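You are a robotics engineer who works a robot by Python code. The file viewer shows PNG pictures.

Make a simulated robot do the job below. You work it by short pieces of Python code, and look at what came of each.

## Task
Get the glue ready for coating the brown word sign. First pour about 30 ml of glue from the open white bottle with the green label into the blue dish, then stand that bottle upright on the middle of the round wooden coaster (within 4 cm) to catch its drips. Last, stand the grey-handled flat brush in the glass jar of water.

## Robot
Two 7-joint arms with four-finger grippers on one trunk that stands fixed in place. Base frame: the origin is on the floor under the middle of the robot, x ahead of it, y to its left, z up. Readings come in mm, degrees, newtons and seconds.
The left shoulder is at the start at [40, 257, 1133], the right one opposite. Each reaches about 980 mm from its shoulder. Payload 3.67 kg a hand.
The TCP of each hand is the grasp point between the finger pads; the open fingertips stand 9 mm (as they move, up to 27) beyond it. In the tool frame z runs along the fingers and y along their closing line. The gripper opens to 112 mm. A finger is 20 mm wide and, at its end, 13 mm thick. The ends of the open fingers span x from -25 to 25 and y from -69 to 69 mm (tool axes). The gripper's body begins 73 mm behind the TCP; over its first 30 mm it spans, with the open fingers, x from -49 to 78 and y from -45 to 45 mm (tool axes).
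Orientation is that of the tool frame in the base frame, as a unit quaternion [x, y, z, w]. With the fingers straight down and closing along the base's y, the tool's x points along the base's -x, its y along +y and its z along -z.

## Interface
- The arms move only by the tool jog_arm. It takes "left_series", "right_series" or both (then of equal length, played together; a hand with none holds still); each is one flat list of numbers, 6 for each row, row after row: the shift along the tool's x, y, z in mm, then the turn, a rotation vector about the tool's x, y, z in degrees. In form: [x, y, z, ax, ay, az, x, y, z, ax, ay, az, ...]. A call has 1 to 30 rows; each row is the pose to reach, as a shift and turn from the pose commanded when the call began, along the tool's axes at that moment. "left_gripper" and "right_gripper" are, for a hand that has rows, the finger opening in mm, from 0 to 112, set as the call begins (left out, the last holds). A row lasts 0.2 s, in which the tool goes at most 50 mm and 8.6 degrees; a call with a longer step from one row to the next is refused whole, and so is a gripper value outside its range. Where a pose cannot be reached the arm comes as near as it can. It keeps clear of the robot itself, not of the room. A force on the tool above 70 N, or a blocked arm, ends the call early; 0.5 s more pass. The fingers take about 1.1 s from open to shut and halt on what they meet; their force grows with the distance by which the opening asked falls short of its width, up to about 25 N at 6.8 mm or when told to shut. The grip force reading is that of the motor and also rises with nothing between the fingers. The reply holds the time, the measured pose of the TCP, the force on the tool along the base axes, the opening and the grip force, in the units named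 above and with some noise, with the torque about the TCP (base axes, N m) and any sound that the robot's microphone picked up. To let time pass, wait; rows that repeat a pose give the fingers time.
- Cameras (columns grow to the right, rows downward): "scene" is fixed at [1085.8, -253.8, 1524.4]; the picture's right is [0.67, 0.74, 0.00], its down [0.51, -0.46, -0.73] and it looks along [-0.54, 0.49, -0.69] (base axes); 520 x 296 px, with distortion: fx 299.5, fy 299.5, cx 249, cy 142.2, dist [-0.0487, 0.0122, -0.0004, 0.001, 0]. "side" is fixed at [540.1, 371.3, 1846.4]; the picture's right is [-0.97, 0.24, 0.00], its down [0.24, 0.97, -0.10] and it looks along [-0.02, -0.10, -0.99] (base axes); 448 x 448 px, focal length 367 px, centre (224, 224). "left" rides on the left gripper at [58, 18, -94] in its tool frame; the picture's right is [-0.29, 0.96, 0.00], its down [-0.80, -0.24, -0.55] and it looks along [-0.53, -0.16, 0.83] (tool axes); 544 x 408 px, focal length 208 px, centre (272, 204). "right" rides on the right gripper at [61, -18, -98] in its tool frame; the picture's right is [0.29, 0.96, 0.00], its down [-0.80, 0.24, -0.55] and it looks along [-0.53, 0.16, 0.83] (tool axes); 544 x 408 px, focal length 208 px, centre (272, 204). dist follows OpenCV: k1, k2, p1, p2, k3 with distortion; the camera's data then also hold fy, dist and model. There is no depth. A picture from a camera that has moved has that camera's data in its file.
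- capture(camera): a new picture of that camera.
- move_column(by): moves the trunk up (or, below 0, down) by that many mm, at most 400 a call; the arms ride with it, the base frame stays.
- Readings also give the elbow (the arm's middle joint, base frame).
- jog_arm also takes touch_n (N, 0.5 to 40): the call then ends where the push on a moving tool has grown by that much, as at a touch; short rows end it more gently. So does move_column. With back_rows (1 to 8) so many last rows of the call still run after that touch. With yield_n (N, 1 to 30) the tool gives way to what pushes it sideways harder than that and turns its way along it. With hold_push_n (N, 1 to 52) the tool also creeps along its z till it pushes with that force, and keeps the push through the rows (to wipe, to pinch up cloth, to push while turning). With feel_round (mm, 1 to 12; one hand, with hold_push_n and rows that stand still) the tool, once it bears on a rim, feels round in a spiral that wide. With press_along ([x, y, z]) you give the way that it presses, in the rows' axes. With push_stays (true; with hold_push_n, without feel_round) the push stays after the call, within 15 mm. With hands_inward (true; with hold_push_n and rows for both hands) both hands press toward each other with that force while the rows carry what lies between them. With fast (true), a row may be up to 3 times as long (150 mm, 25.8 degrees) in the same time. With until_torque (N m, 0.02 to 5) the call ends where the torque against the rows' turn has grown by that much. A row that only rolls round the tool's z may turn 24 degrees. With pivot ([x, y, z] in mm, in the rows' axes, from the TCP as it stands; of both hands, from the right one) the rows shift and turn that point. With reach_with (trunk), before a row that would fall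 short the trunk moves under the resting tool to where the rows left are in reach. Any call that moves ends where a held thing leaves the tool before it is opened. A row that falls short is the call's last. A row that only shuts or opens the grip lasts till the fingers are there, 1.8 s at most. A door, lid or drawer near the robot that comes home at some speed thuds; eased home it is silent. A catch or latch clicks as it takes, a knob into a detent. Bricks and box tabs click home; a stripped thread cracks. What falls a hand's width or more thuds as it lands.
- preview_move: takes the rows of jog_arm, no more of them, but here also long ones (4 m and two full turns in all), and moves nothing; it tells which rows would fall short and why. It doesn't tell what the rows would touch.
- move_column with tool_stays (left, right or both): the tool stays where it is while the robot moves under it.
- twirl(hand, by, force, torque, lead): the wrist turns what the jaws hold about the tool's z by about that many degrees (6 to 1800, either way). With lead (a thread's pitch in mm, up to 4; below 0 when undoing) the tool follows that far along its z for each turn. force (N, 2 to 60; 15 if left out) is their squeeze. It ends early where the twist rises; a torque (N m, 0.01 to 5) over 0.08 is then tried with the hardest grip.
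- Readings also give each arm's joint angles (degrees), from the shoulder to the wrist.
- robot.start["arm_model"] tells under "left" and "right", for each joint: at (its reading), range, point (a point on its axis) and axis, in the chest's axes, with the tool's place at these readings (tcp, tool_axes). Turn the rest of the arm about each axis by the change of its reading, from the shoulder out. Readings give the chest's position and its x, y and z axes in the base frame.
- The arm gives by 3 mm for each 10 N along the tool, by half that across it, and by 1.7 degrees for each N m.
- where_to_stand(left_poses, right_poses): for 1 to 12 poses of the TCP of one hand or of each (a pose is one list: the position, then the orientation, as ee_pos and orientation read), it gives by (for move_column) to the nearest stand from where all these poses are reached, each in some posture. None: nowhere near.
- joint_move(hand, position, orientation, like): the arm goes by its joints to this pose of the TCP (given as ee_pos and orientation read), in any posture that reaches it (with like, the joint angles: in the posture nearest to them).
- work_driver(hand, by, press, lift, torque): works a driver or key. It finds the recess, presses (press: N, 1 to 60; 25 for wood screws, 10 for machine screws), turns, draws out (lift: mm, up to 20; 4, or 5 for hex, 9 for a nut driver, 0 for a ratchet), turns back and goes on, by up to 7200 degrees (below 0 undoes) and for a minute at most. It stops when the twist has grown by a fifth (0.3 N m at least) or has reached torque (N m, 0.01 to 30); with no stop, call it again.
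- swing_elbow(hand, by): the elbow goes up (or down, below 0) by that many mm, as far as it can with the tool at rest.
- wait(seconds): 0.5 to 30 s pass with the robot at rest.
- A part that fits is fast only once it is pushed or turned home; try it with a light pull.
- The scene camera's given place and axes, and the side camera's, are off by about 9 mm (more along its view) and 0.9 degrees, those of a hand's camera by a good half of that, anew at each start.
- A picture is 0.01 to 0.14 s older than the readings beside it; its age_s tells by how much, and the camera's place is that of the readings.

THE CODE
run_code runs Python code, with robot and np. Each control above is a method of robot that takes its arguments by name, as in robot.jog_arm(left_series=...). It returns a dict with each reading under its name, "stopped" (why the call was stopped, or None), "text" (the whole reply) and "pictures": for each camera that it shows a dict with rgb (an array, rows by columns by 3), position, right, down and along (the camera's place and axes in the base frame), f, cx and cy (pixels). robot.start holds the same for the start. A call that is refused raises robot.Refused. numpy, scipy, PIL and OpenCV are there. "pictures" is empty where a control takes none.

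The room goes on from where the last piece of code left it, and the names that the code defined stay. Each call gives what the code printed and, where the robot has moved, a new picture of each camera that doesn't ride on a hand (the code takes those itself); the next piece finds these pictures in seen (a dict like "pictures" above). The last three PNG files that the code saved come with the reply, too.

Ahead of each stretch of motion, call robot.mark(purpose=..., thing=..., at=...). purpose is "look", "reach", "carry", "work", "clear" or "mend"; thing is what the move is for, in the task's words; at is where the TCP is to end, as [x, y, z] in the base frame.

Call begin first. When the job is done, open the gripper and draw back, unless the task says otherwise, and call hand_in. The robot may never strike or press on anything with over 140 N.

Request:
begin()

```text
The code runs in /workdir/runs/start0.
t: 0.0
left_ee_pos: [437.2, 432.5, 1145.5]
left_orientation: [0.0, 1.0, -0.001, 0.0]
left_force: [-0.1, -0.1, -0.8]
left_ft_torque: [-0.02, 0.01, -0.03]
left_gripper_width: 112.1
left_grip_force: 0.0
left_joint angles: [1.2, 113.7, 19.5, 109.1, 119.5, -100.0, 25.6]
left_elbow: [67.8, 577.0, 1285.4]
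right_ee_pos: [429.8, 7.3, 1107.5]
right_orientation: [-0.001, 1.0, -0.001, -0.001]
right_force: [-0.4, -0.2, -1.0]
right_ft_torque: [0.0, 0.03, 0.0]
right_gripper_width: 112.0
right_grip_force: 0.0
right_joint angles: [102.6, 24.3, -75.1, 105.8, -73.0, 105.7, -94.7]
right_elbow: [363.8, -373.4, 1213.0]
trunk travel left (down, up): [-253.0, 261.0]
chest position: [3.0, 1.9, 1132.3]
chest axes: [[1.0, 0.0004, -0.0038], [-0.0004, 1.0, -0.0017], [0.0038, 0.0017, 1.0]]
at 0 s; pictures: scene, side
```

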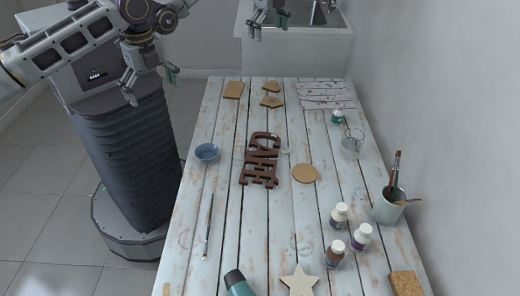

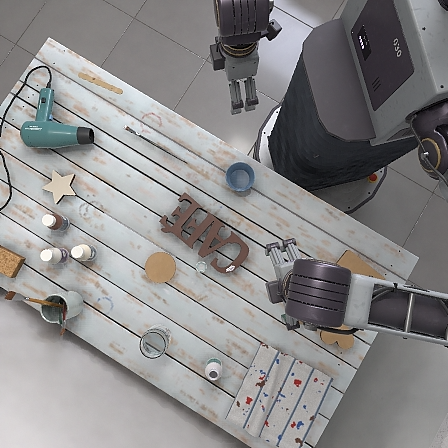

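```python
from PIL import Image
import cv2
print(robot.start.keys())
P=robot.start['pictures']
for k,v in P.items():
    print(k,{a:b for a,b in v.items() if a!='rgb'})
def save(p,name,s=3,box=None):
    im=Image.fromarray(p['rgb'] if isinstance(p,dict) else p)
    if box: im=im.crop(box)
    im=im.resize((int(im.width*s),int(im.height*s)),Image.BICUBIC); im.save(name)
save(P['scene'],'a.png',3); save(P['side'],'b.png',3)
print(robot.start['arm_model'])
```

```text
dict_keys(['stopped', 'text', 't', 'left_ee_pos', 'left_orientation', 'left_force', 'left_ft_torque', 'left_gripper_width', 'left_grip_force', 'left_joint angles', 'left_elbow', 'right_ee_pos', 'right_orientation', 'right_force', 'right_ft_torque', 'right_gripper_width', 'right_grip_force', 'right_joint angles', 'right_elbow', 'trunk travel left (down, up)', 'chest position', 'chest axes', 'pictures', 'arm_model'])
scene {'position': array([1085.8, -253.8, 1524.4]), 'right': array([0.6728, 0.7398, 0.    ]), 'down': array([ 0.5068, -0.4609, -0.7285]), 'along': array([-0.5389,  0.4902, -0.685 ]), 'f': 299.5, 'cx': 249.0, 'cy': 142.2, 'fy': 299.5, 'dist': array([-0.0487,  0.0122, -0.0004,  0.001 ,  0.    ]), 'model': 'radial', 'age_s': 0.084}
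right {'position': array([ 367.7,  -11.1, 1204.9]), 'right': array([-2.896e-01,  9.572e-01, -1.000e-04]), 'down': array([0.7977, 0.2415, 0.5526]), 'along': array([ 0.5289,  0.1599, -0.8334]), 'f': 208.4, 'cx': 272.0, 'cy': 204.0, 'age_s': 0.09}
left {'position': array([ 377.7,  449.5, 1241.5]), 'right': array([ 0.2877,  0.9577, -0.0013]), 'down': array([ 0.7986, -0.2391,  0.5522]), 'along': array([ 0.5285, -0.16  , -0.8337]), 'f': 208.4, 'cx': 272.0, 'cy': 204.0, 'age_s': 0.101}
side {'position': array([ 540.1,  371.3, 1846.4]), 'right': array([-0.9706,  0.2405,  0.    ]), 'down': array([ 0.2393,  0.9658, -0.0995]), 'along': array([-0.0239, -0.0965, -0.995 ]), 'f': 367.2, 'cx': 224.0, 'cy': 224.0, 'age_s': 0.104}
{'left': {'at': [1.19, 113.68, 19.51, 109.05, 119.46, -100.03, 25.61], 'range': [[-66.0, 170.0], [-23.0, 147.0], [-147.0, 147.0], [2.0, 144.0], [-164.0, 164.0], [-115.0, 115.0], [-172.0, 172.0]], 'point': [[35.7, 179.2, 1.4], [35.7, 254.6, 1.5], [34.6, 351.1, 44.0], [62.4, 571.9, 153.8], [185.4, 544.0, 192.5], [426.3, 428.2, 241.1], [426.7, 428.4, 186.1]], 'axis': [[0.0, -1.0, -0.0017], [0.9997, 0.0, 0.0245], [0.0099, -0.9151, -0.403], [0.3551, 0.38, -0.8541], [-0.8868, 0.4261, -0.1791], [-0.4322, -0.9017, -0.0051], [-0.0068, -0.0024, 1.0]], 'slides': [False, False, False, False, False, False, False], 'tcp': [427.8, 428.8, 19.6], 'tool_axes': [[-1.0, 0.0001, -0.0068], [0.0, 1.0, 0.0024], [0.0068, 0.0024, -1.0]]}, 'right': {'at': [102.63, 24.32, -75.06, 105.78, -73.01, 105.71, -94.69], 'range': [[-66.0, 170.0], [-23.0, 147.0], [-147.0, 147.0], [2.0, 144.0], [-164.0, 164.0], [-115.0, 115.0], [-172.0, 172.0]], 'point': [[35.7, -183.0, 0.7], [35.7, -258.4, 0.6], [129.3, -301.9, 21.9], [358.6, -374.9, 82.6], [399.0, -257.4, 126.9], [419.8, 3.1, 201.2], [420.1, 3.2, 146.2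]], 'axis': [[0.0, -1.0, -0.0017], [0.2224, 0.0016, -0.975], [0.8884, -0.4122, 0.202], [-0.3184, -0.2365, 0.918], [0.0765, 0.9588, 0.2735], [-0.9967, 0.0814, -0.0064], [0.0066, 0.0023, -1.0]], 'slides': [False, False, False, False, False, False, False], 'tcp': [421.2, 3.6, -20.3], 'tool_axes': [[-1.0, -0.0004, -0.0066], [-0.0004, 1.0, 0.0023], [0.0066, 0.0023, -1.0]]}}
at 0 s; pictures: a.png, b.png
```

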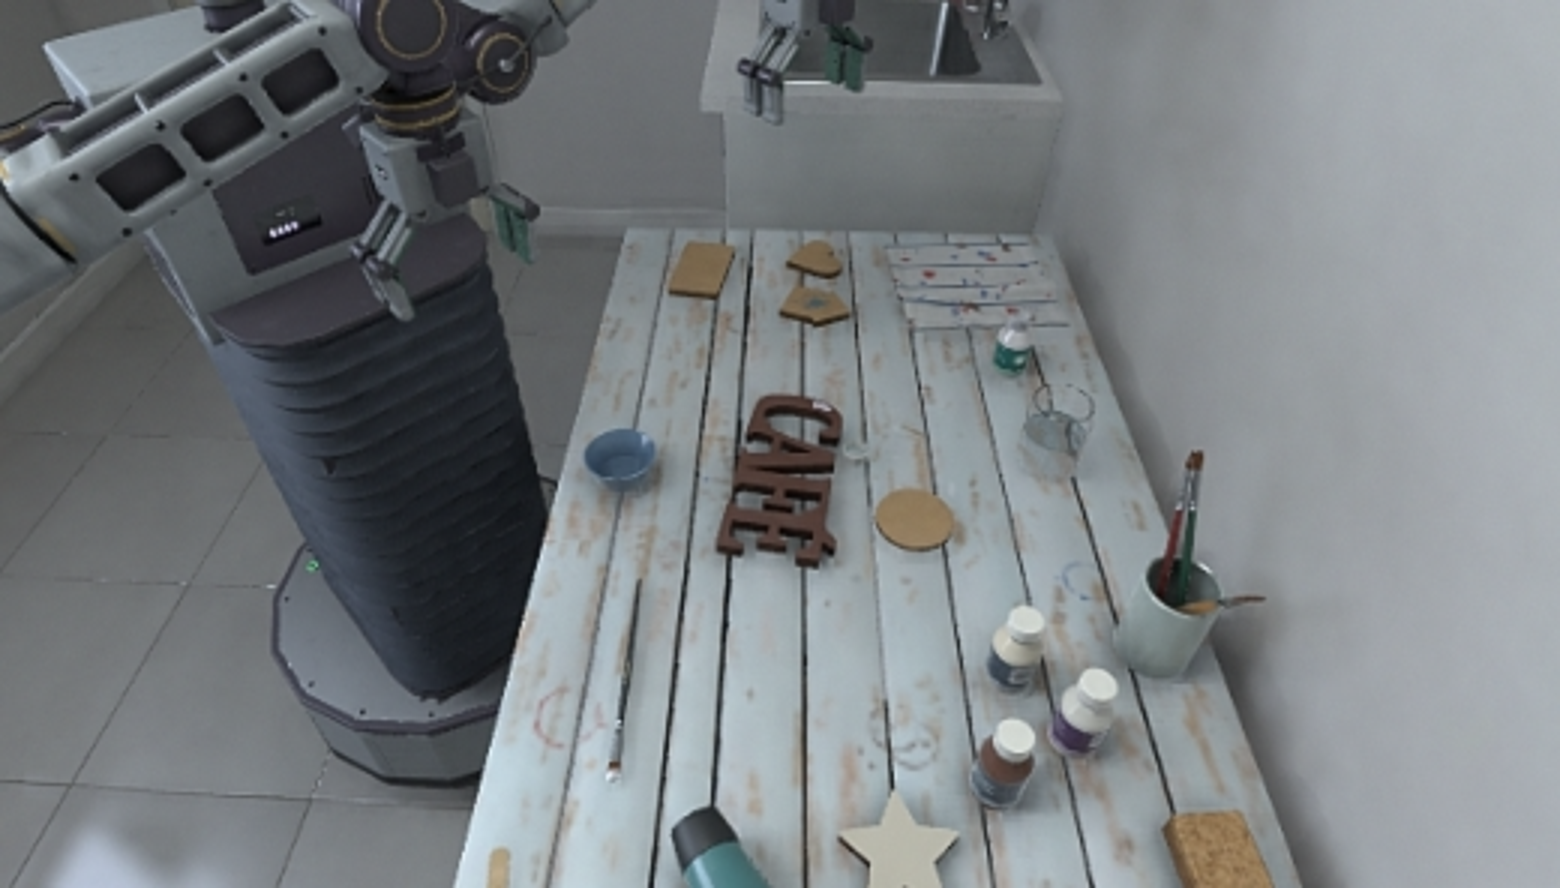

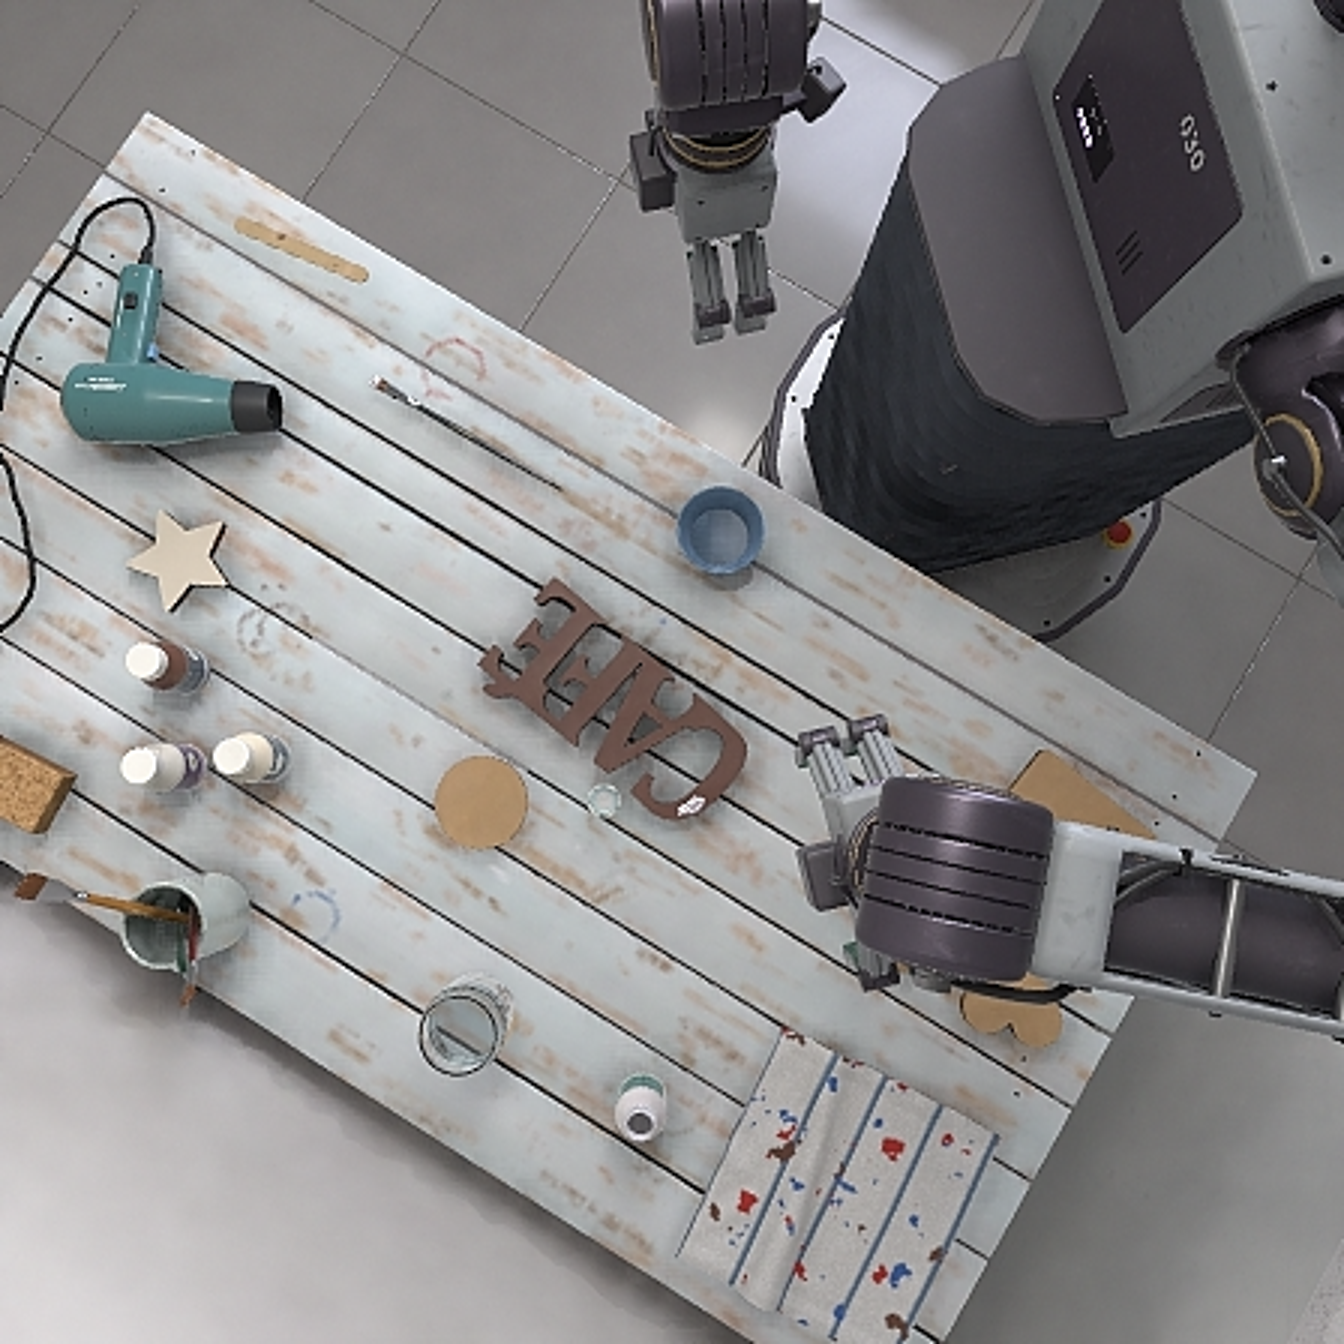

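```python
L0=robot.capture(camera='left')['pictures']['left']; R0=robot.capture(camera='right')['pictures']['right']
save(L0,'a.png',2.5); save(R0,'b.png',2.5)
for v in (L0,R0): print({a:b for a,b in v.items() if a!='rgb'})
```

```text
{'position': array([ 377.7,  449.5, 1241.5]), 'right': array([ 0.2877,  0.9577, -0.0013]), 'down': array([ 0.7986, -0.2391,  0.5522]), 'along': array([ 0.5285, -0.16  , -0.8337]), 'f': 208.4, 'cx': 272.0, 'cy': 204.0, 'age_s': 0.101}
{'position': array([ 367.7,  -11.1, 1204.9]), 'right': array([-2.896e-01,  9.572e-01, -1.000e-04]), 'down': array([0.7977, 0.2415, 0.5526]), 'along': array([ 0.5289,  0.1599, -0.8334]), 'f': 208.4, 'cx': 272.0, 'cy': 204.0, 'age_s': 0.09}
at 0 s; pictures: a.png, b.png
```

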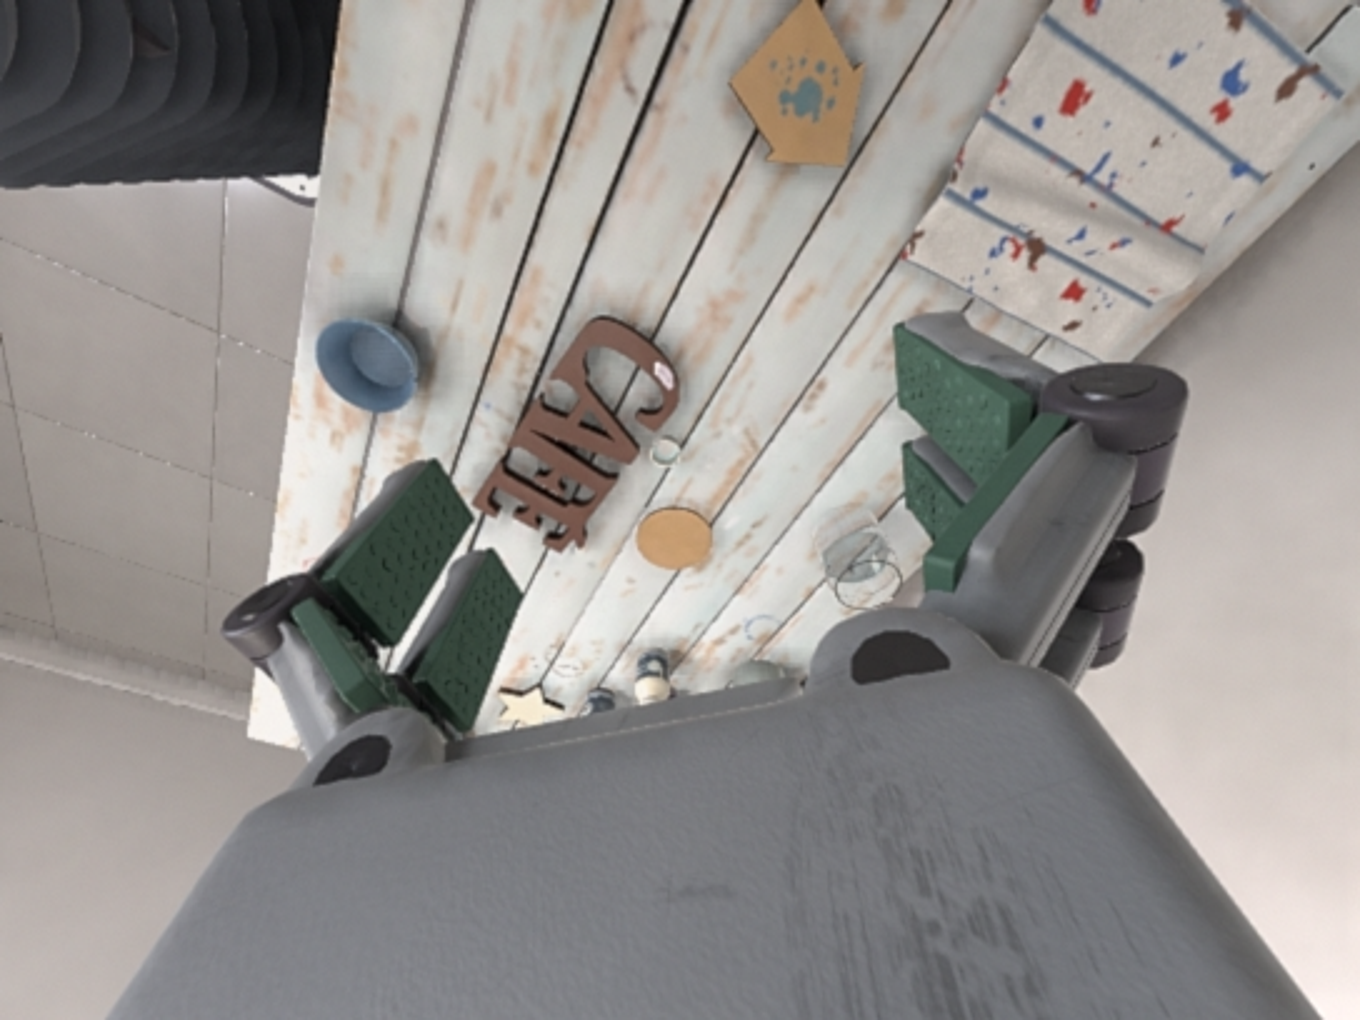

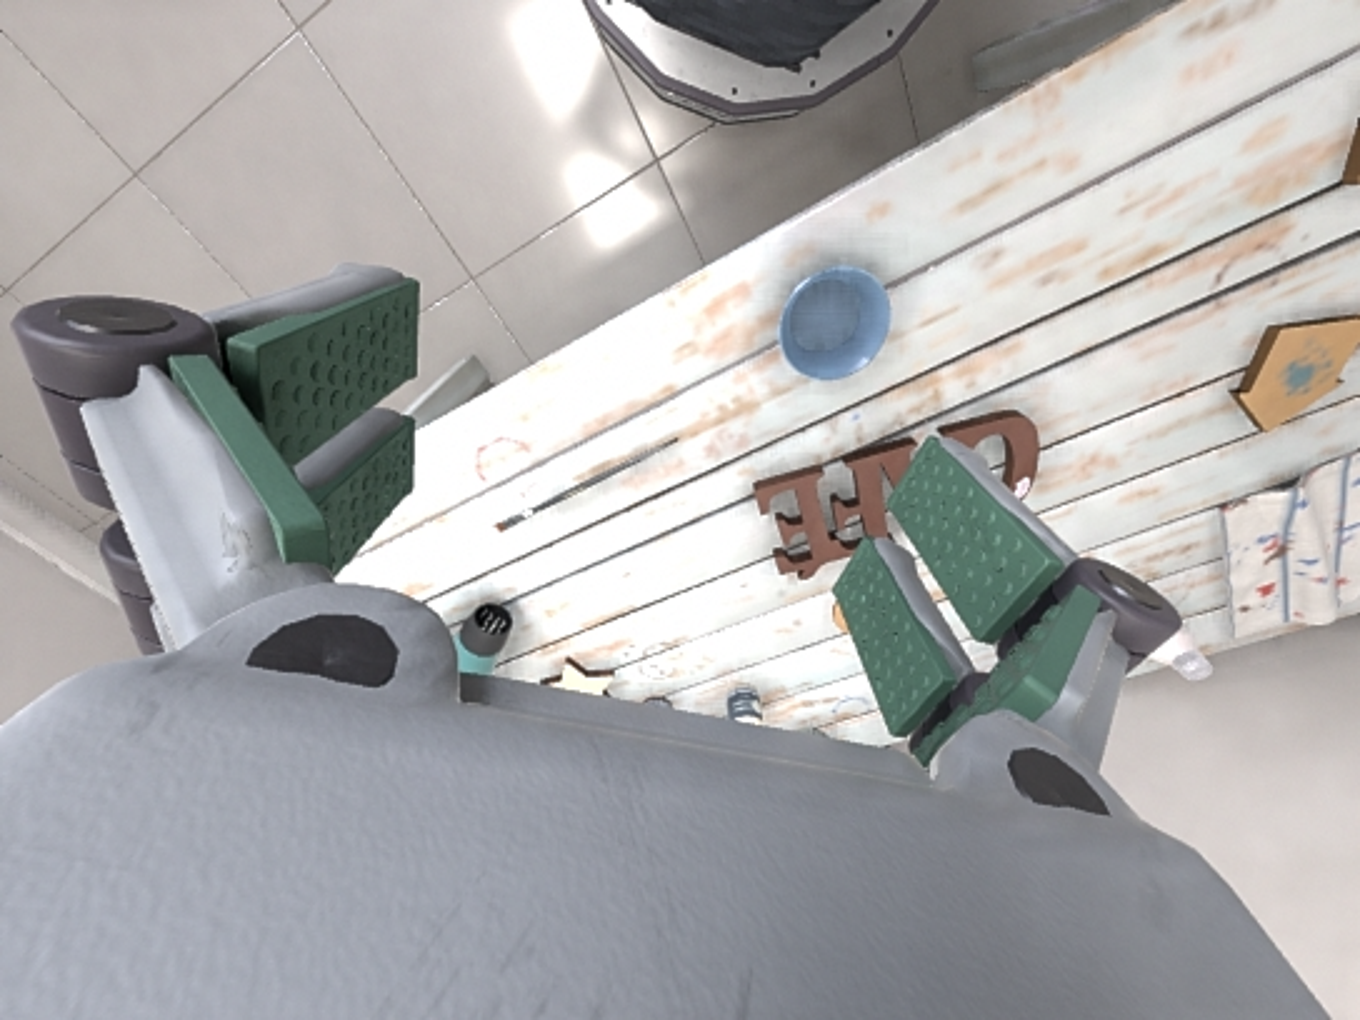

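```python
from scipy.spatial.transform import Rotation as Rot
def cap(cam,n=1):
    ps=[robot.capture(camera=cam)['pictures'][cam] for i in range(n)]
    p=dict(ps[-1]); p['rgb']=np.mean([q['rgb'].astype(float) for q in ps],0).round().astype(np.uint8)
    return p
C0={k:cap(k,6) for k in ['scene','side','left','right']}
def ray(p,u,v):
    x=(u-p['cx'])/p['f']; y=(v-p['cy'])/p.get('fy',p['f'])
    if 'dist' in p:
        K=np.array([[p['f'],0,p['cx']],[0,p['fy'],p['cy']],[0,0,1]])
        x,y=cv2.undistortPoints(np.array([[[u,v]]],float),K,np.array(p['dist'])).ravel()
    d=x*p['right']+y*p['down']+p['along']; return np.array(p['position'],float),d/np.linalg.norm(d)
def proj(p,X):
    X=np.atleast_2d(X).astype(float)-p['position']
    z=X@p['along']; x=X@p['right']/z; y=X@p['down']/z
    if 'dist' in p:
        k1,k2,p1,p2,k3=p['dist']; r=x*x+y*y; s=1+k1*r+k2*r*r+k3*r**3
        x,y=x*s+2*p1*x*y+p2*(r+2*x*x), y*s+p1*(r+2*y*y)+2*p2*x*y
    return np.c_[x*p['f']+p['cx'],y*p.get('fy',p['f'])+p['cy']]
def tri(obs):
    A=np.zeros((3,3));b=np.zeros(3)
    for p,u,v in obs:
        o,d=ray(p,u,v);M=np.eye(3)-np.outer(d,d);A+=M;b+=M@o
    X=np.linalg.solve(A,b)
    return X.round(1),[ (proj(p,X)[0]-[u,v]).round(1) for p,u,v in obs]
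def onz(p,u,v,z):
    o,d=ray(p,u,v); return o+d*(z-o[2])/d[2]
sc,si,l0,r0=[C0[k] for k in ['scene','side','left','right']]
print('coaster',tri([(sc,915/3,519/3),(si,481/3,802/3),(l0,675/2.5,538/2.5)]))
print('dish rim',tri([(sc,620/3,455/3),(si,720/3,530/3),(l0,367/2.5,366/2.5),(r0,835/2.5,323/2.5)]))
print('bottle top',tri([(sc,1017/3,320/3),(si,640/3,1123/3),(r0,1198/2.5,672/2.5)]))
print('jar top',tri([(sc,1064/3,403/3),(si,461/3,1034/3),(l0,866/2.5,583/2.5)]))
print('brush end',tri([(sc,640/3,579/3),(si,564/3,489/3),(r0,679/2.5,439/2.5)]))
print('brush tip',tri([(sc,613/3,779/3),(si,373/3,380/3),(r0,492/2.5,529/2.5)]))
save(sc,'a.png',10,(310,90,390,175)); save(si,'b.png',10,(130,310,240,395)); save(si,'c.png',8,(110,105,270,210))
```

```text
coaster (array([723.3, 340.2, 752.9]), [array([ 1.6, -0. ]), array([ 1. , -1.9]), array([ 0.4, -0.1])])
dish rim (array([435.7, 138.2, 778.9]), [array([ 0.5, -0.1]), array([-0.7, -1.3]), array([-0.4, -2.6]), array([-0.1,  1.9])])
bottle top (array([634.7, 646.3, 835.9]), [array([ 3.5, -1.1]), array([ 1. , -4.2]), array([ 0.5, -1.6])])
jar top (array([769.3, 532.9, 843.8]), [array([ 1.9, -0.1]), array([ 1.3, -3.8]), array([ 2.2, -0.1])])
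brush end (array([576.5,  54.6, 750.7]), [array([-0.1,  0.3]), array([-0.6, -0.7]), array([ 1.4, -0.2])])
brush tip (array([ 737.5, -102.7,  753.2]), [array([-1.3,  1.1]), array([ 0.3, -0.8]), array([2.4, 1.1])])
at 0 s; pictures: a.png, b.png, c.png
```

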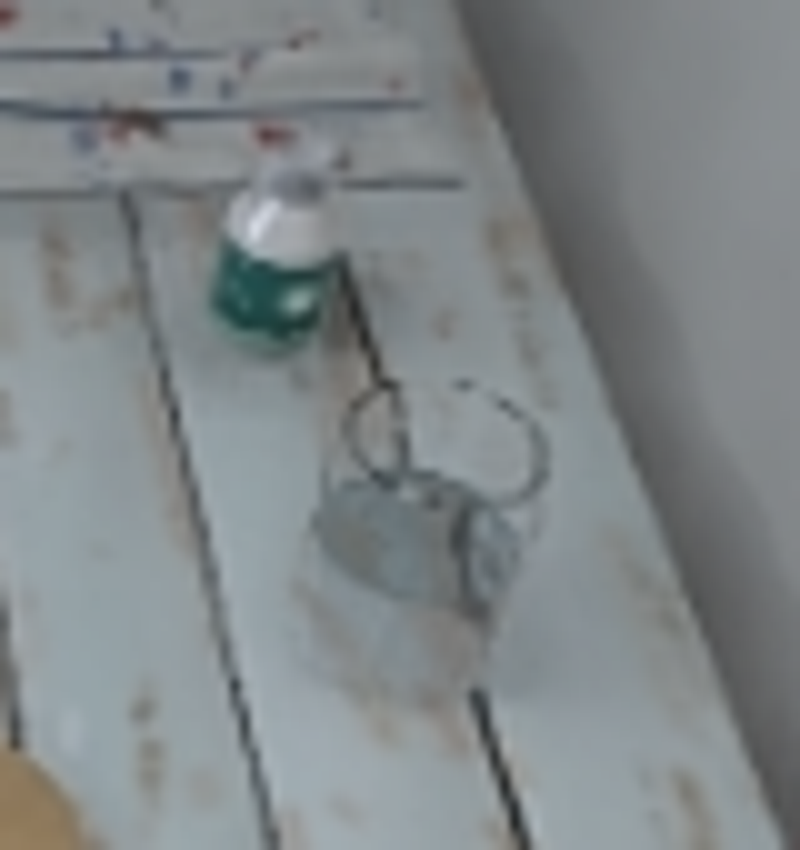

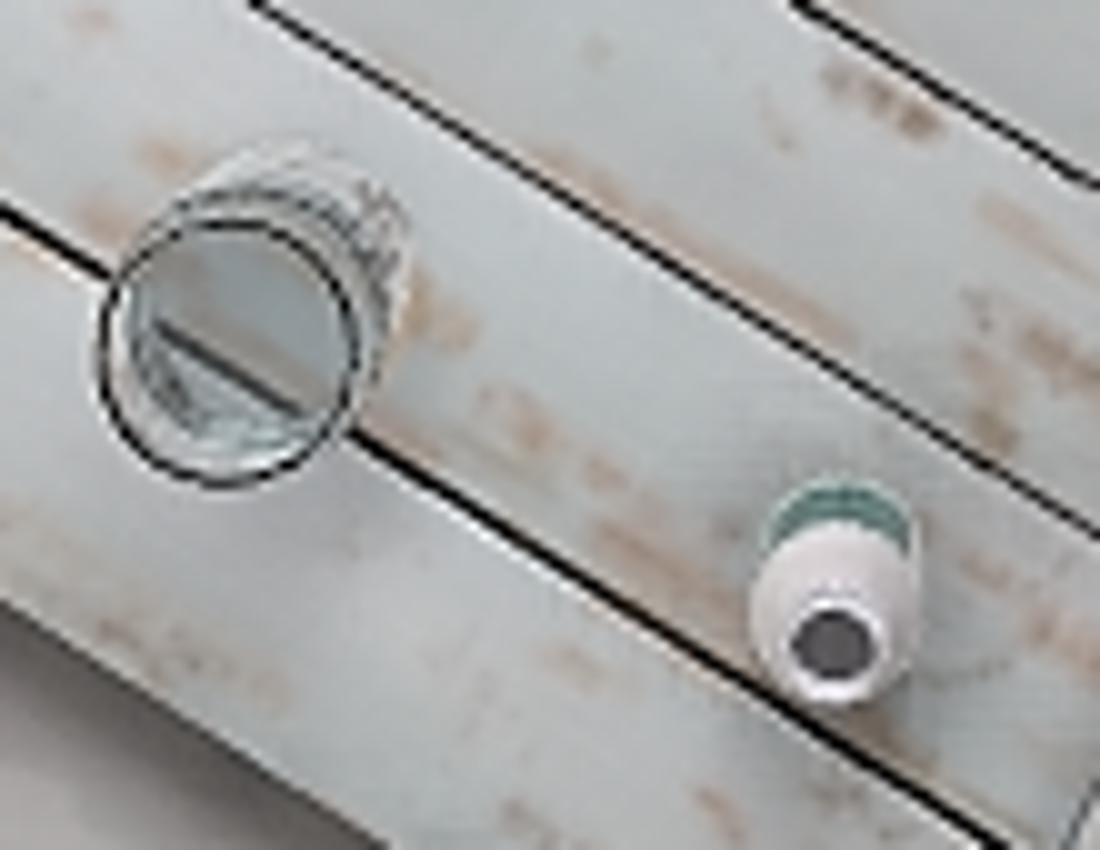

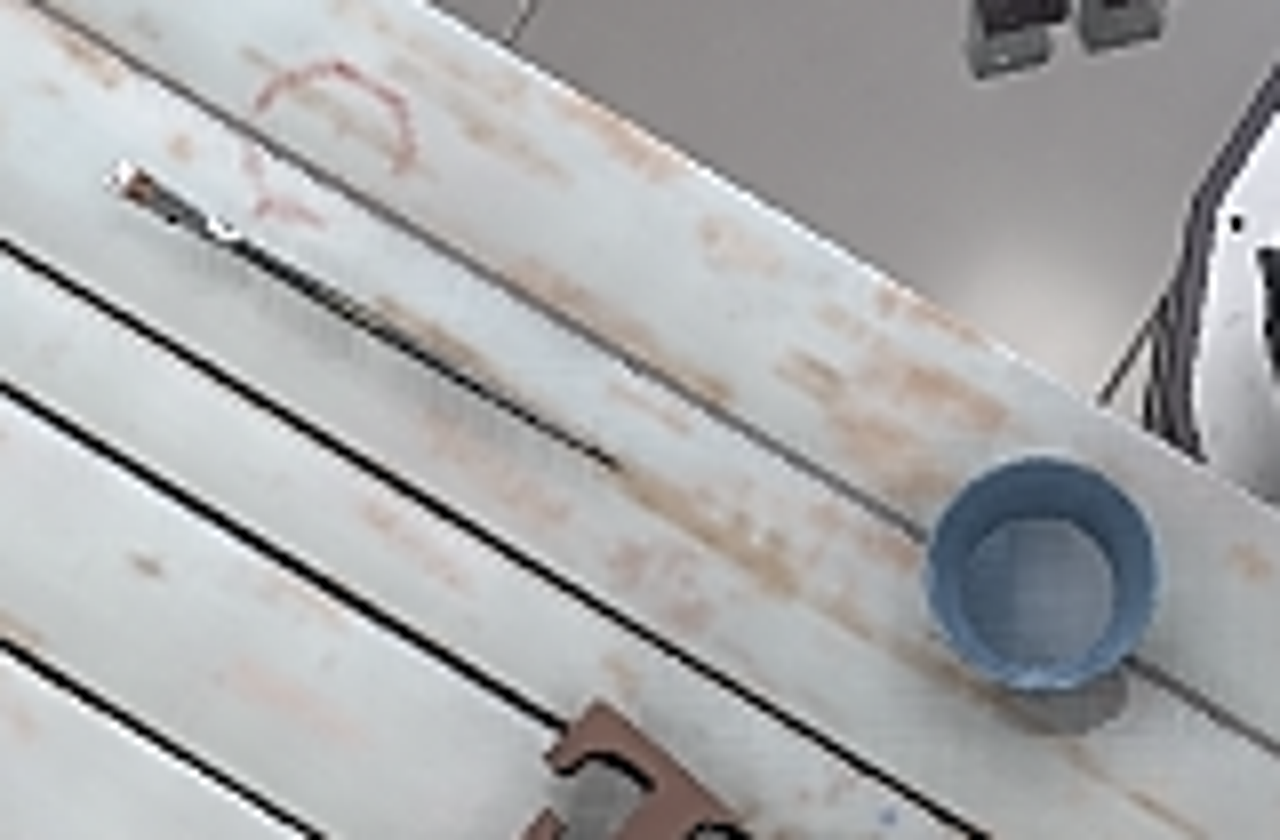

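```python
def rect(p,z,x0=100,x1=1100,y0=-350,y1=900,res=1.0):
    xs=np.arange(x0,x1,res); ys=np.arange(y0,y1,res)
    X,Y=np.meshgrid(xs,ys); Pp=np.c_[X.ravel(),Y.ravel(),np.full(X.size,z)]
    uv=proj(p,Pp).astype(np.float32)-0.5
    bad=(Pp-p['position'])@p['along']<10; uv[bad]=-10
    return cv2.remap(p['rgb'],uv[:,0].reshape(X.shape),uv[:,1].reshape(X.shape),cv2.INTER_CUBIC)
RR=[rect(p,747) for p in (sc,si,l0,r0)]
Image.fromarray(np.hstack(RR[:2])[::-1]).save('a.png');Image.fromarray(np.hstack(RR[2:])[::-1]).save('b.png')
```

```text
at 0 s; pictures: a.png, b.png
```

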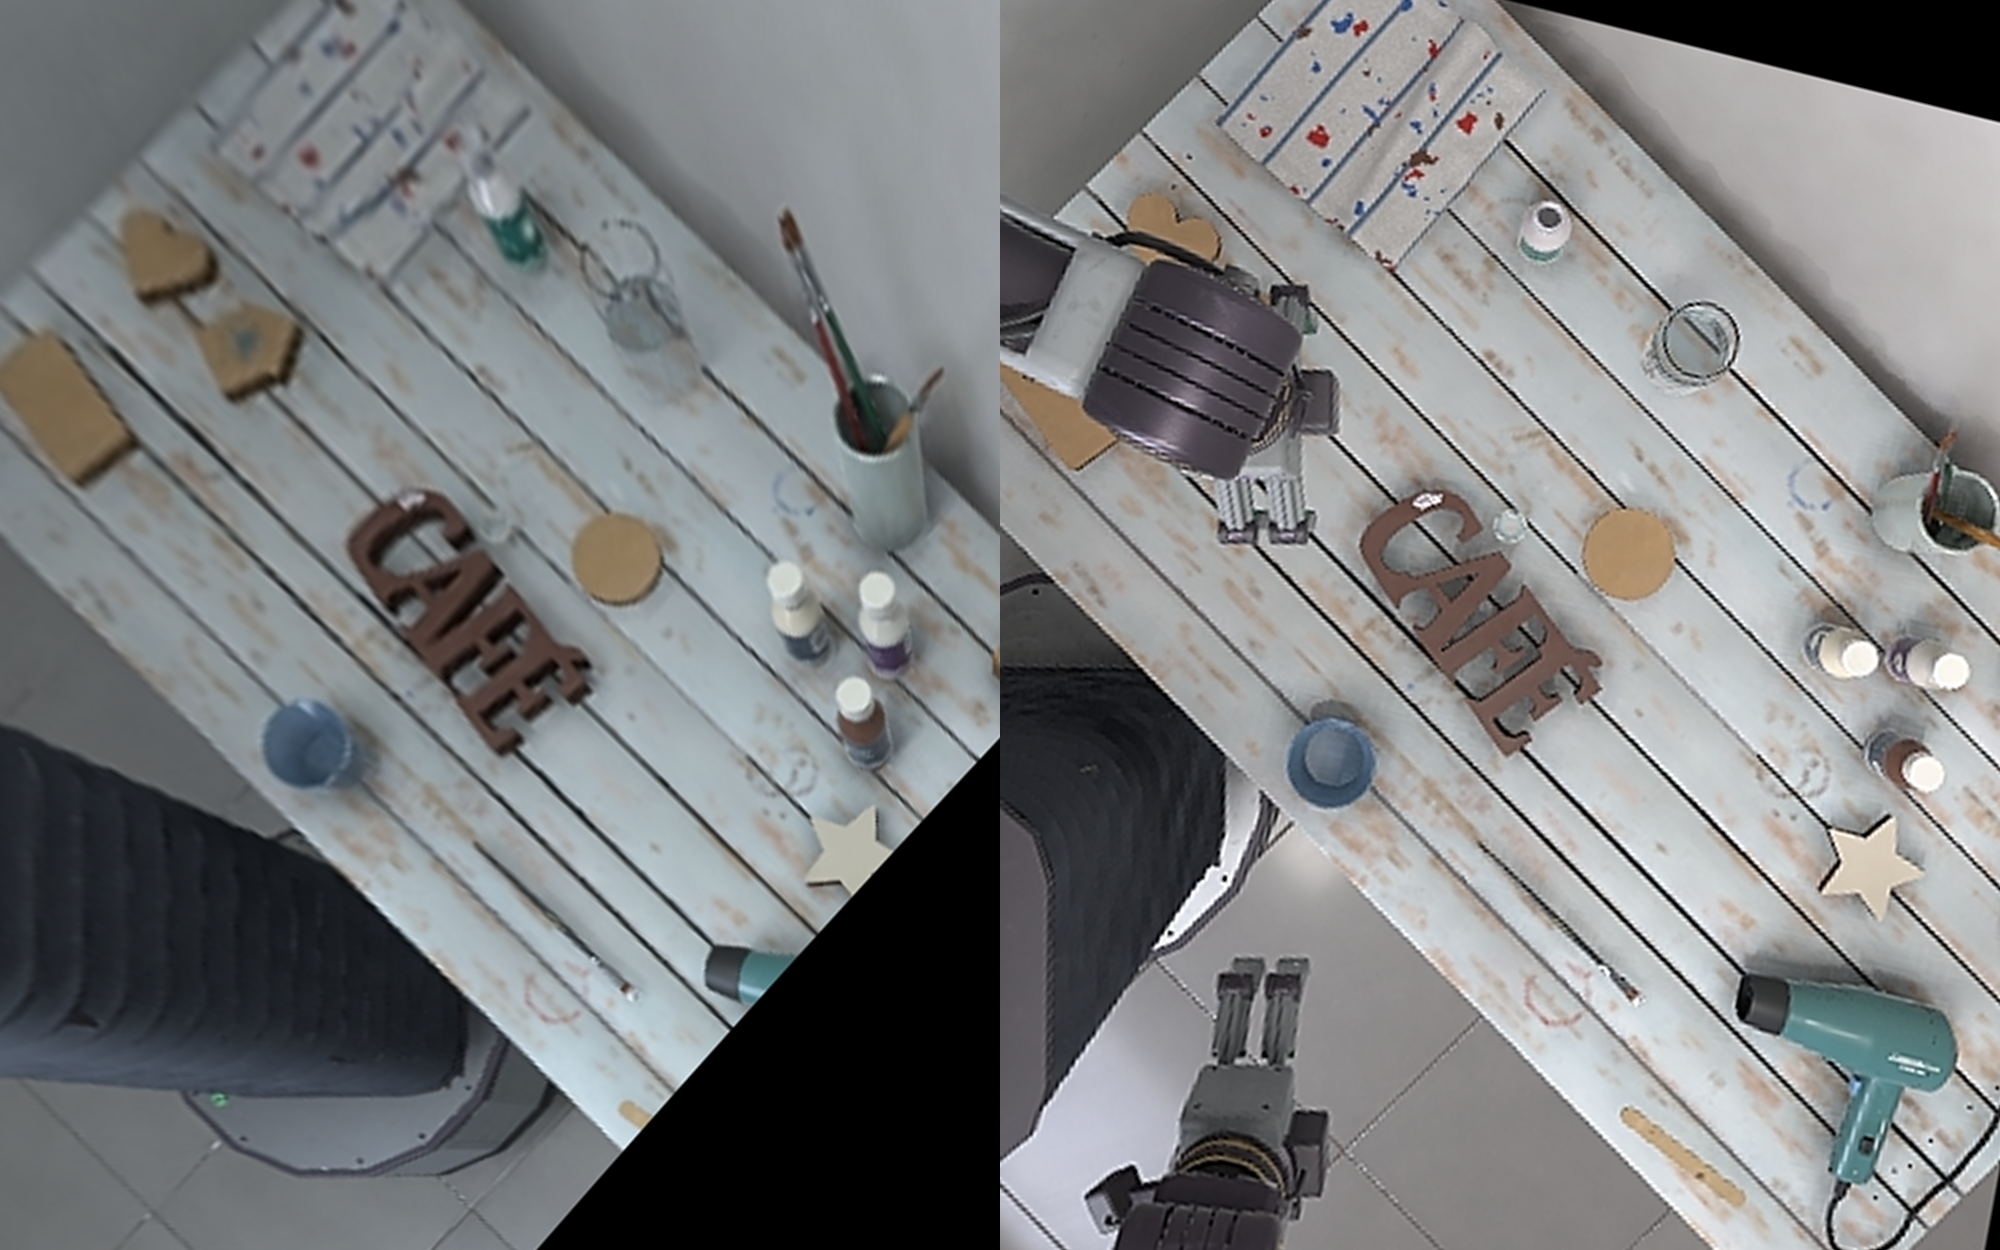

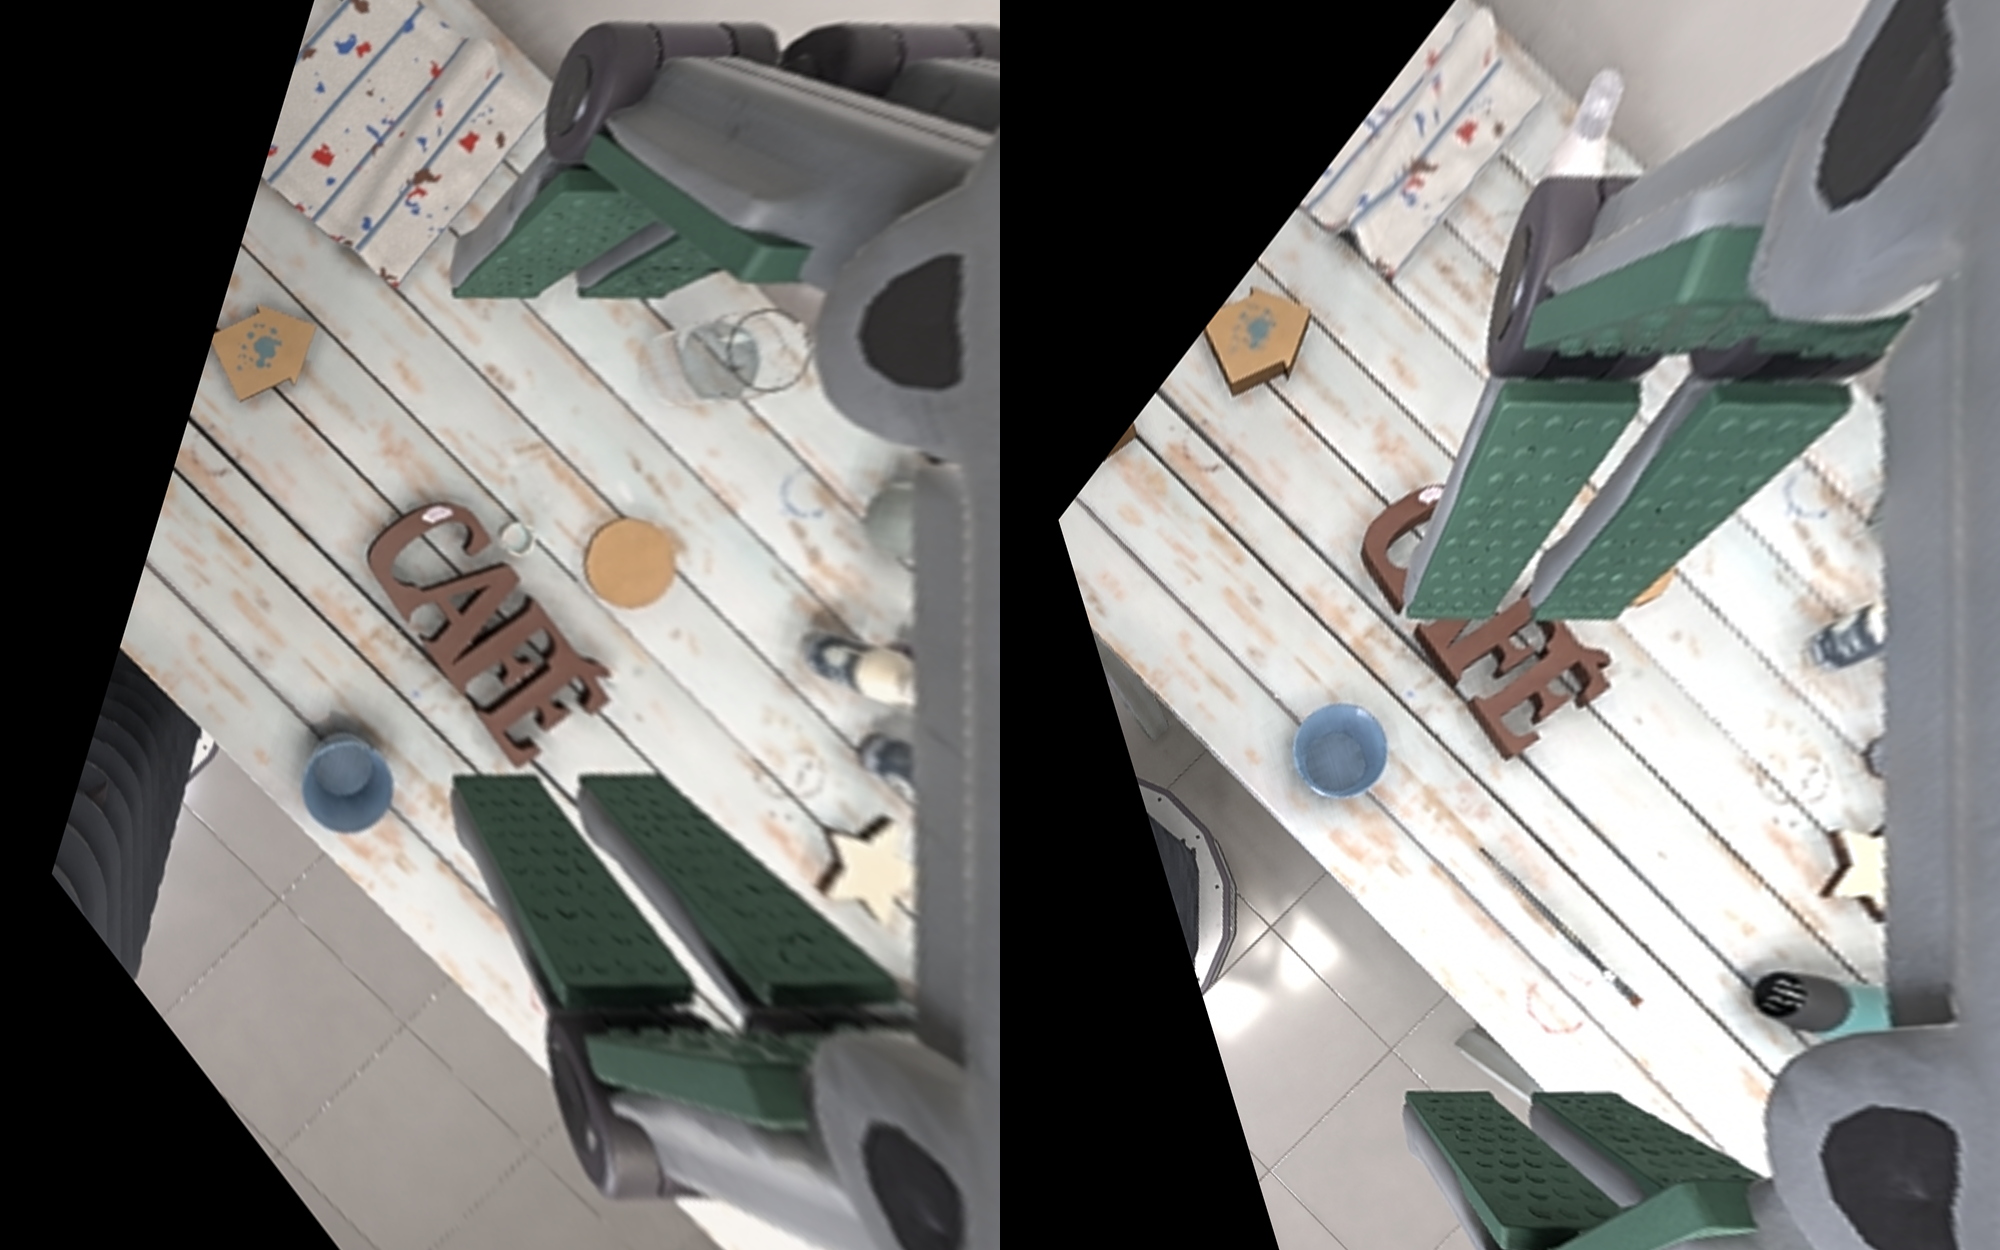

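```python
from scipy.optimize import least_squares
for k in C0: C0[k]['name']=k
CAMS=['scene','side','left','right']
CAL={k:np.zeros(6) for k in CAMS}; ZT=747.
def corr(p,cal=None):
    c=(cal or CAL)[p['name']]; q=dict(p)
    M=np.c_[p['right'],p['down'],p['along']]
    q['position']=p['position']+M@c[:3]; M2=M@Rot.from_rotvec(np.radians(c[3:])).as_matrix()
    q['right'],q['down'],q['along']=M2.T; return q
def feat(im,s=2):
    im=im.astype(np.float32)+5
    g=np.log(im.mean(2)); c=np.log(im[...,0]/im[...,2])
    f=lambda a: cv2.GaussianBlur(a,(0,0),s)-cv2.GaussianBlur(a,(0,0),s*5)
    return np.dstack([f(g)*0.5,f(c)*2])
OBJ=[(435,140,75),(720,340,60),(610,375,35),(520,350,75),(570,280,75),(630,210,80),(640,655,75),(765,530,90),(350,550,75),(920,240,80),(980,130,70),(980,30,70),(980,380,90),(900,-110,100)]
def onTable(x,y):
    s=(x+y)/2**.5
    if s<385 or s>975: return False
    if y-x>100 and s>760: return False
    return all(np.hypot(x-a,y-b)>r+15 for a,b,r in OBJ)
def match(pa,pb,h=32,sr=22,step=35,thr=0.8):
    a,b=corr(pa),corr(pb); ra,rb=rect(a,ZT),rect(b,ZT); fa,fb=feat(ra),feat(rb); out=[]
    for y in range(60,1190,step):
        for x in range(60,940,step):
            if not onTable(x+100,y-350): continue
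            if ra[y-h:y+h+1,x-h:x+h+1].sum(2).min()==0 and (ra[y-h:y+h+1,x-h:x+h+1].sum(2)==0).mean()>.02: continue
            t=fa[y-h:y+h+1,x-h:x+h+1]; w=fb[y-h-sr:y+h+sr+1,x-h-sr:x+h+sr+1]
            m=cv2.matchTemplate(w,t,cv2.TM_CCOEFF_NORMED); j,i=np.unravel_index(m.argmax(),m.shape)
            if m[j,i]<thr or min(i,j)==0 or max(i,j)==2*sr: continue
            g=np.array([m[j,i+1]-m[j,i-1],m[j+1,i]-m[j-1,i]])/2
            H=np.array([[m[j,i+1]+m[j,i-1]-2*m[j,i],0],[0,m[j+1,i]+m[j-1,i]-2*m[j,i]]]);H[0,1]=H[1,0]=(m[j+1,i+1]+m[j-1,i-1]-m[j+1,i-1]-m[j-1,i+1])/4
            if np.linalg.eigvalsh(-H)[0]<0.004: continue
            d=np.array([i-sr,j-sr])-np.linalg.solve(H,g)
            out.append(np.r_[proj(a,[x+100,y-350,ZT])[0],proj(b,[x+100+d[0],y-350+d[1],ZT])[0]])
    return (pa,pb,np.array(out))
def onzv(p,uv,z):
    if 'dist' in p:
        K=np.array([[p['f'],0,p['cx']],[0,p['fy'],p['cy']],[0,0,1]]); xy=cv2.undistortPoints(uv.reshape(-1,1,2).copy(),K,np.array(p['dist'])).reshape(-1,2)
    else: xy=(uv-[p['cx'],p['cy']])/p['f']
    d=xy[:,:1]*p['right']+xy[:,1:]*p['down']+p['along']; return p['position']+d*((z-p['position'][2])/d[:,2:])
EXTRA=[]
def ba(MS):
    global CAL,ZT
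    sig={'scene':[5,5,8,.5,.5,.5],'side':[5,5,8,.5,.5,.5],'left':[3,3,4,.3,.3,.3],'right':[3,3,4,.3,.3,.3]}
    def res(x,sep=False):
        cal={k:x[6*i:6*i+6] for i,k in enumerate(CAMS)}; r=[]
        for a,b,m in MS:
            if len(m)==0: continue
            e=(onzv(corr(a,cal),m[:,:2],x[-1])-onzv(corr(b,cal),m[:,2:],x[-1]))[:,:2].ravel()
            r.append(e if sep else np.sign(e)*np.sqrt(2*np.log1p(e*e/2))*0.7)
        if sep: return r
        for k in CAMS: r.append(cal[k]/sig[k])
        for f in EXTRA: r.append(np.atleast_1d(f(cal,x[-1])))
        return np.concatenate(r)
    s=least_squares(res,np.r_[np.concatenate([CAL[k] for k in CAMS]),ZT])
    CAL={k:s.x[6*i:6*i+6] for i,k in enumerate(CAMS)}; ZT=s.x[-1]
    print('ZT',round(ZT,1),'+-',np.sqrt(np.linalg.inv(s.jac.T@s.jac)[-1,-1]).round(1),{k:v.round(2) for k,v in CAL.items()},[(len(e)//2,np.median(abs(e)).round(2)) for e in res(s.x,True)])
for it in range(2):
    MS=[match(si,sc),match(si,l0),match(si,r0),match(l0,r0),match(l0,sc)]
    ba(MS)
T=lambda *o: tri([(corr(p),u,v) for p,u,v in o])
print('coaster',T((sc,915/3,519/3),(si,481/3,802/3),(l0,675/2.5,538/2.5)))
print('dish rim',T((sc,620/3,455/3),(si,110+1043/8,105+572/8),(l0,367/2.5,366/2.5),(r0,835/2.5,323/2.5)))
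print('bottle top',T((sc,340.3,105.2),(si,213.3,374.4),(r0,1198/2.5,672/2.5)))
print('jar top',T((sc,354.7,134.4),(si,152.9,345.4),(l0,866/2.5,583/2.5)))
print('brush end',T((sc,640/3,579/3),(si,110+622/8,105+467/8),(r0,679/2.5,439/2.5)))
print('brush tip',T((sc,613/3,779/3),(si,373/3,380/3),(r0,492/2.5,529/2.5)))
save(r0,'a.png',14,(440,230,510,290)); save(sc,'b.png',8,(310,185,420,280)); save(r0,'c.png',8,(185,160,290,230))
```

```text
ZT 755.3 +- 3.6 {'scene': array([  0.48,  -0.43, -10.91,   0.26,   0.17,   0.58]), 'side': array([-4.58, -5.66, 17.59,  0.11,  0.11, -0.25]), 'left': array([-1.07, -1.75, -8.73, -0.32,  0.05,  0.23]), 'right': array([ 2.16,  1.5 ,  6.11, -0.25,  0.35,  0.11])} [(52, np.float64(0.46)), (62, np.float64(0.37)), (57, np.float64(0.31)), (53, np.float64(0.26)), (39, np.float64(0.4))]
ZT 754.9 +- 3.6 {'scene': array([  1.01,  -0.04, -11.76,   0.25,   0.16,   0.62]), 'side': array([-2.69, -5.46, 17.73,  0.12, -0.02, -0.22]), 'left': array([-1.4 , -1.73, -8.47, -0.35,  0.08,  0.27]), 'right': array([ 2.14,  1.91,  6.26, -0.22,  0.3 ,  0.12])} [(54, np.float64(0.5)), (65, np.float64(0.22)), (63, np.float64(0.26)), (58, np.float64(0.21)), (40, np.float64(0.35))]
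coaster (array([724. , 337.4, 756.7]), [array([-0.1,  0.1]), array([0.2, 0.4]), array([-0.2,  0.2])])
dish rim (array([436.5, 138.4, 787.5]), [array([-0.2, -0.1]), array([0.3, 0.3]), array([ 0., -0.]), array([-0.5,  0.5])])
bottle top (array([637.4, 639.7, 846. ]), [array([-0.2, -0. ]), array([-0.3,  0.3]), array([ 0.1, -0. ])])
jar top (array([771.9, 530.1, 847. ]), [array([-0.2,  0.2]), array([-0. , -0.3]), array([0.7, 0.2])])
brush end (array([577.5,  55.9, 758.8]), [array([-0. , -0.1]), array([-0.1,  0.2]), array([-0.2, -0.2])])
brush tip (array([ 736.7, -100.6,  755.8]), [array([-0.3,  0.3]), array([0.3, 0.2]), array([0.1, 0.4])])
at 0 s; pictures: a.png, b.png, c.png
```

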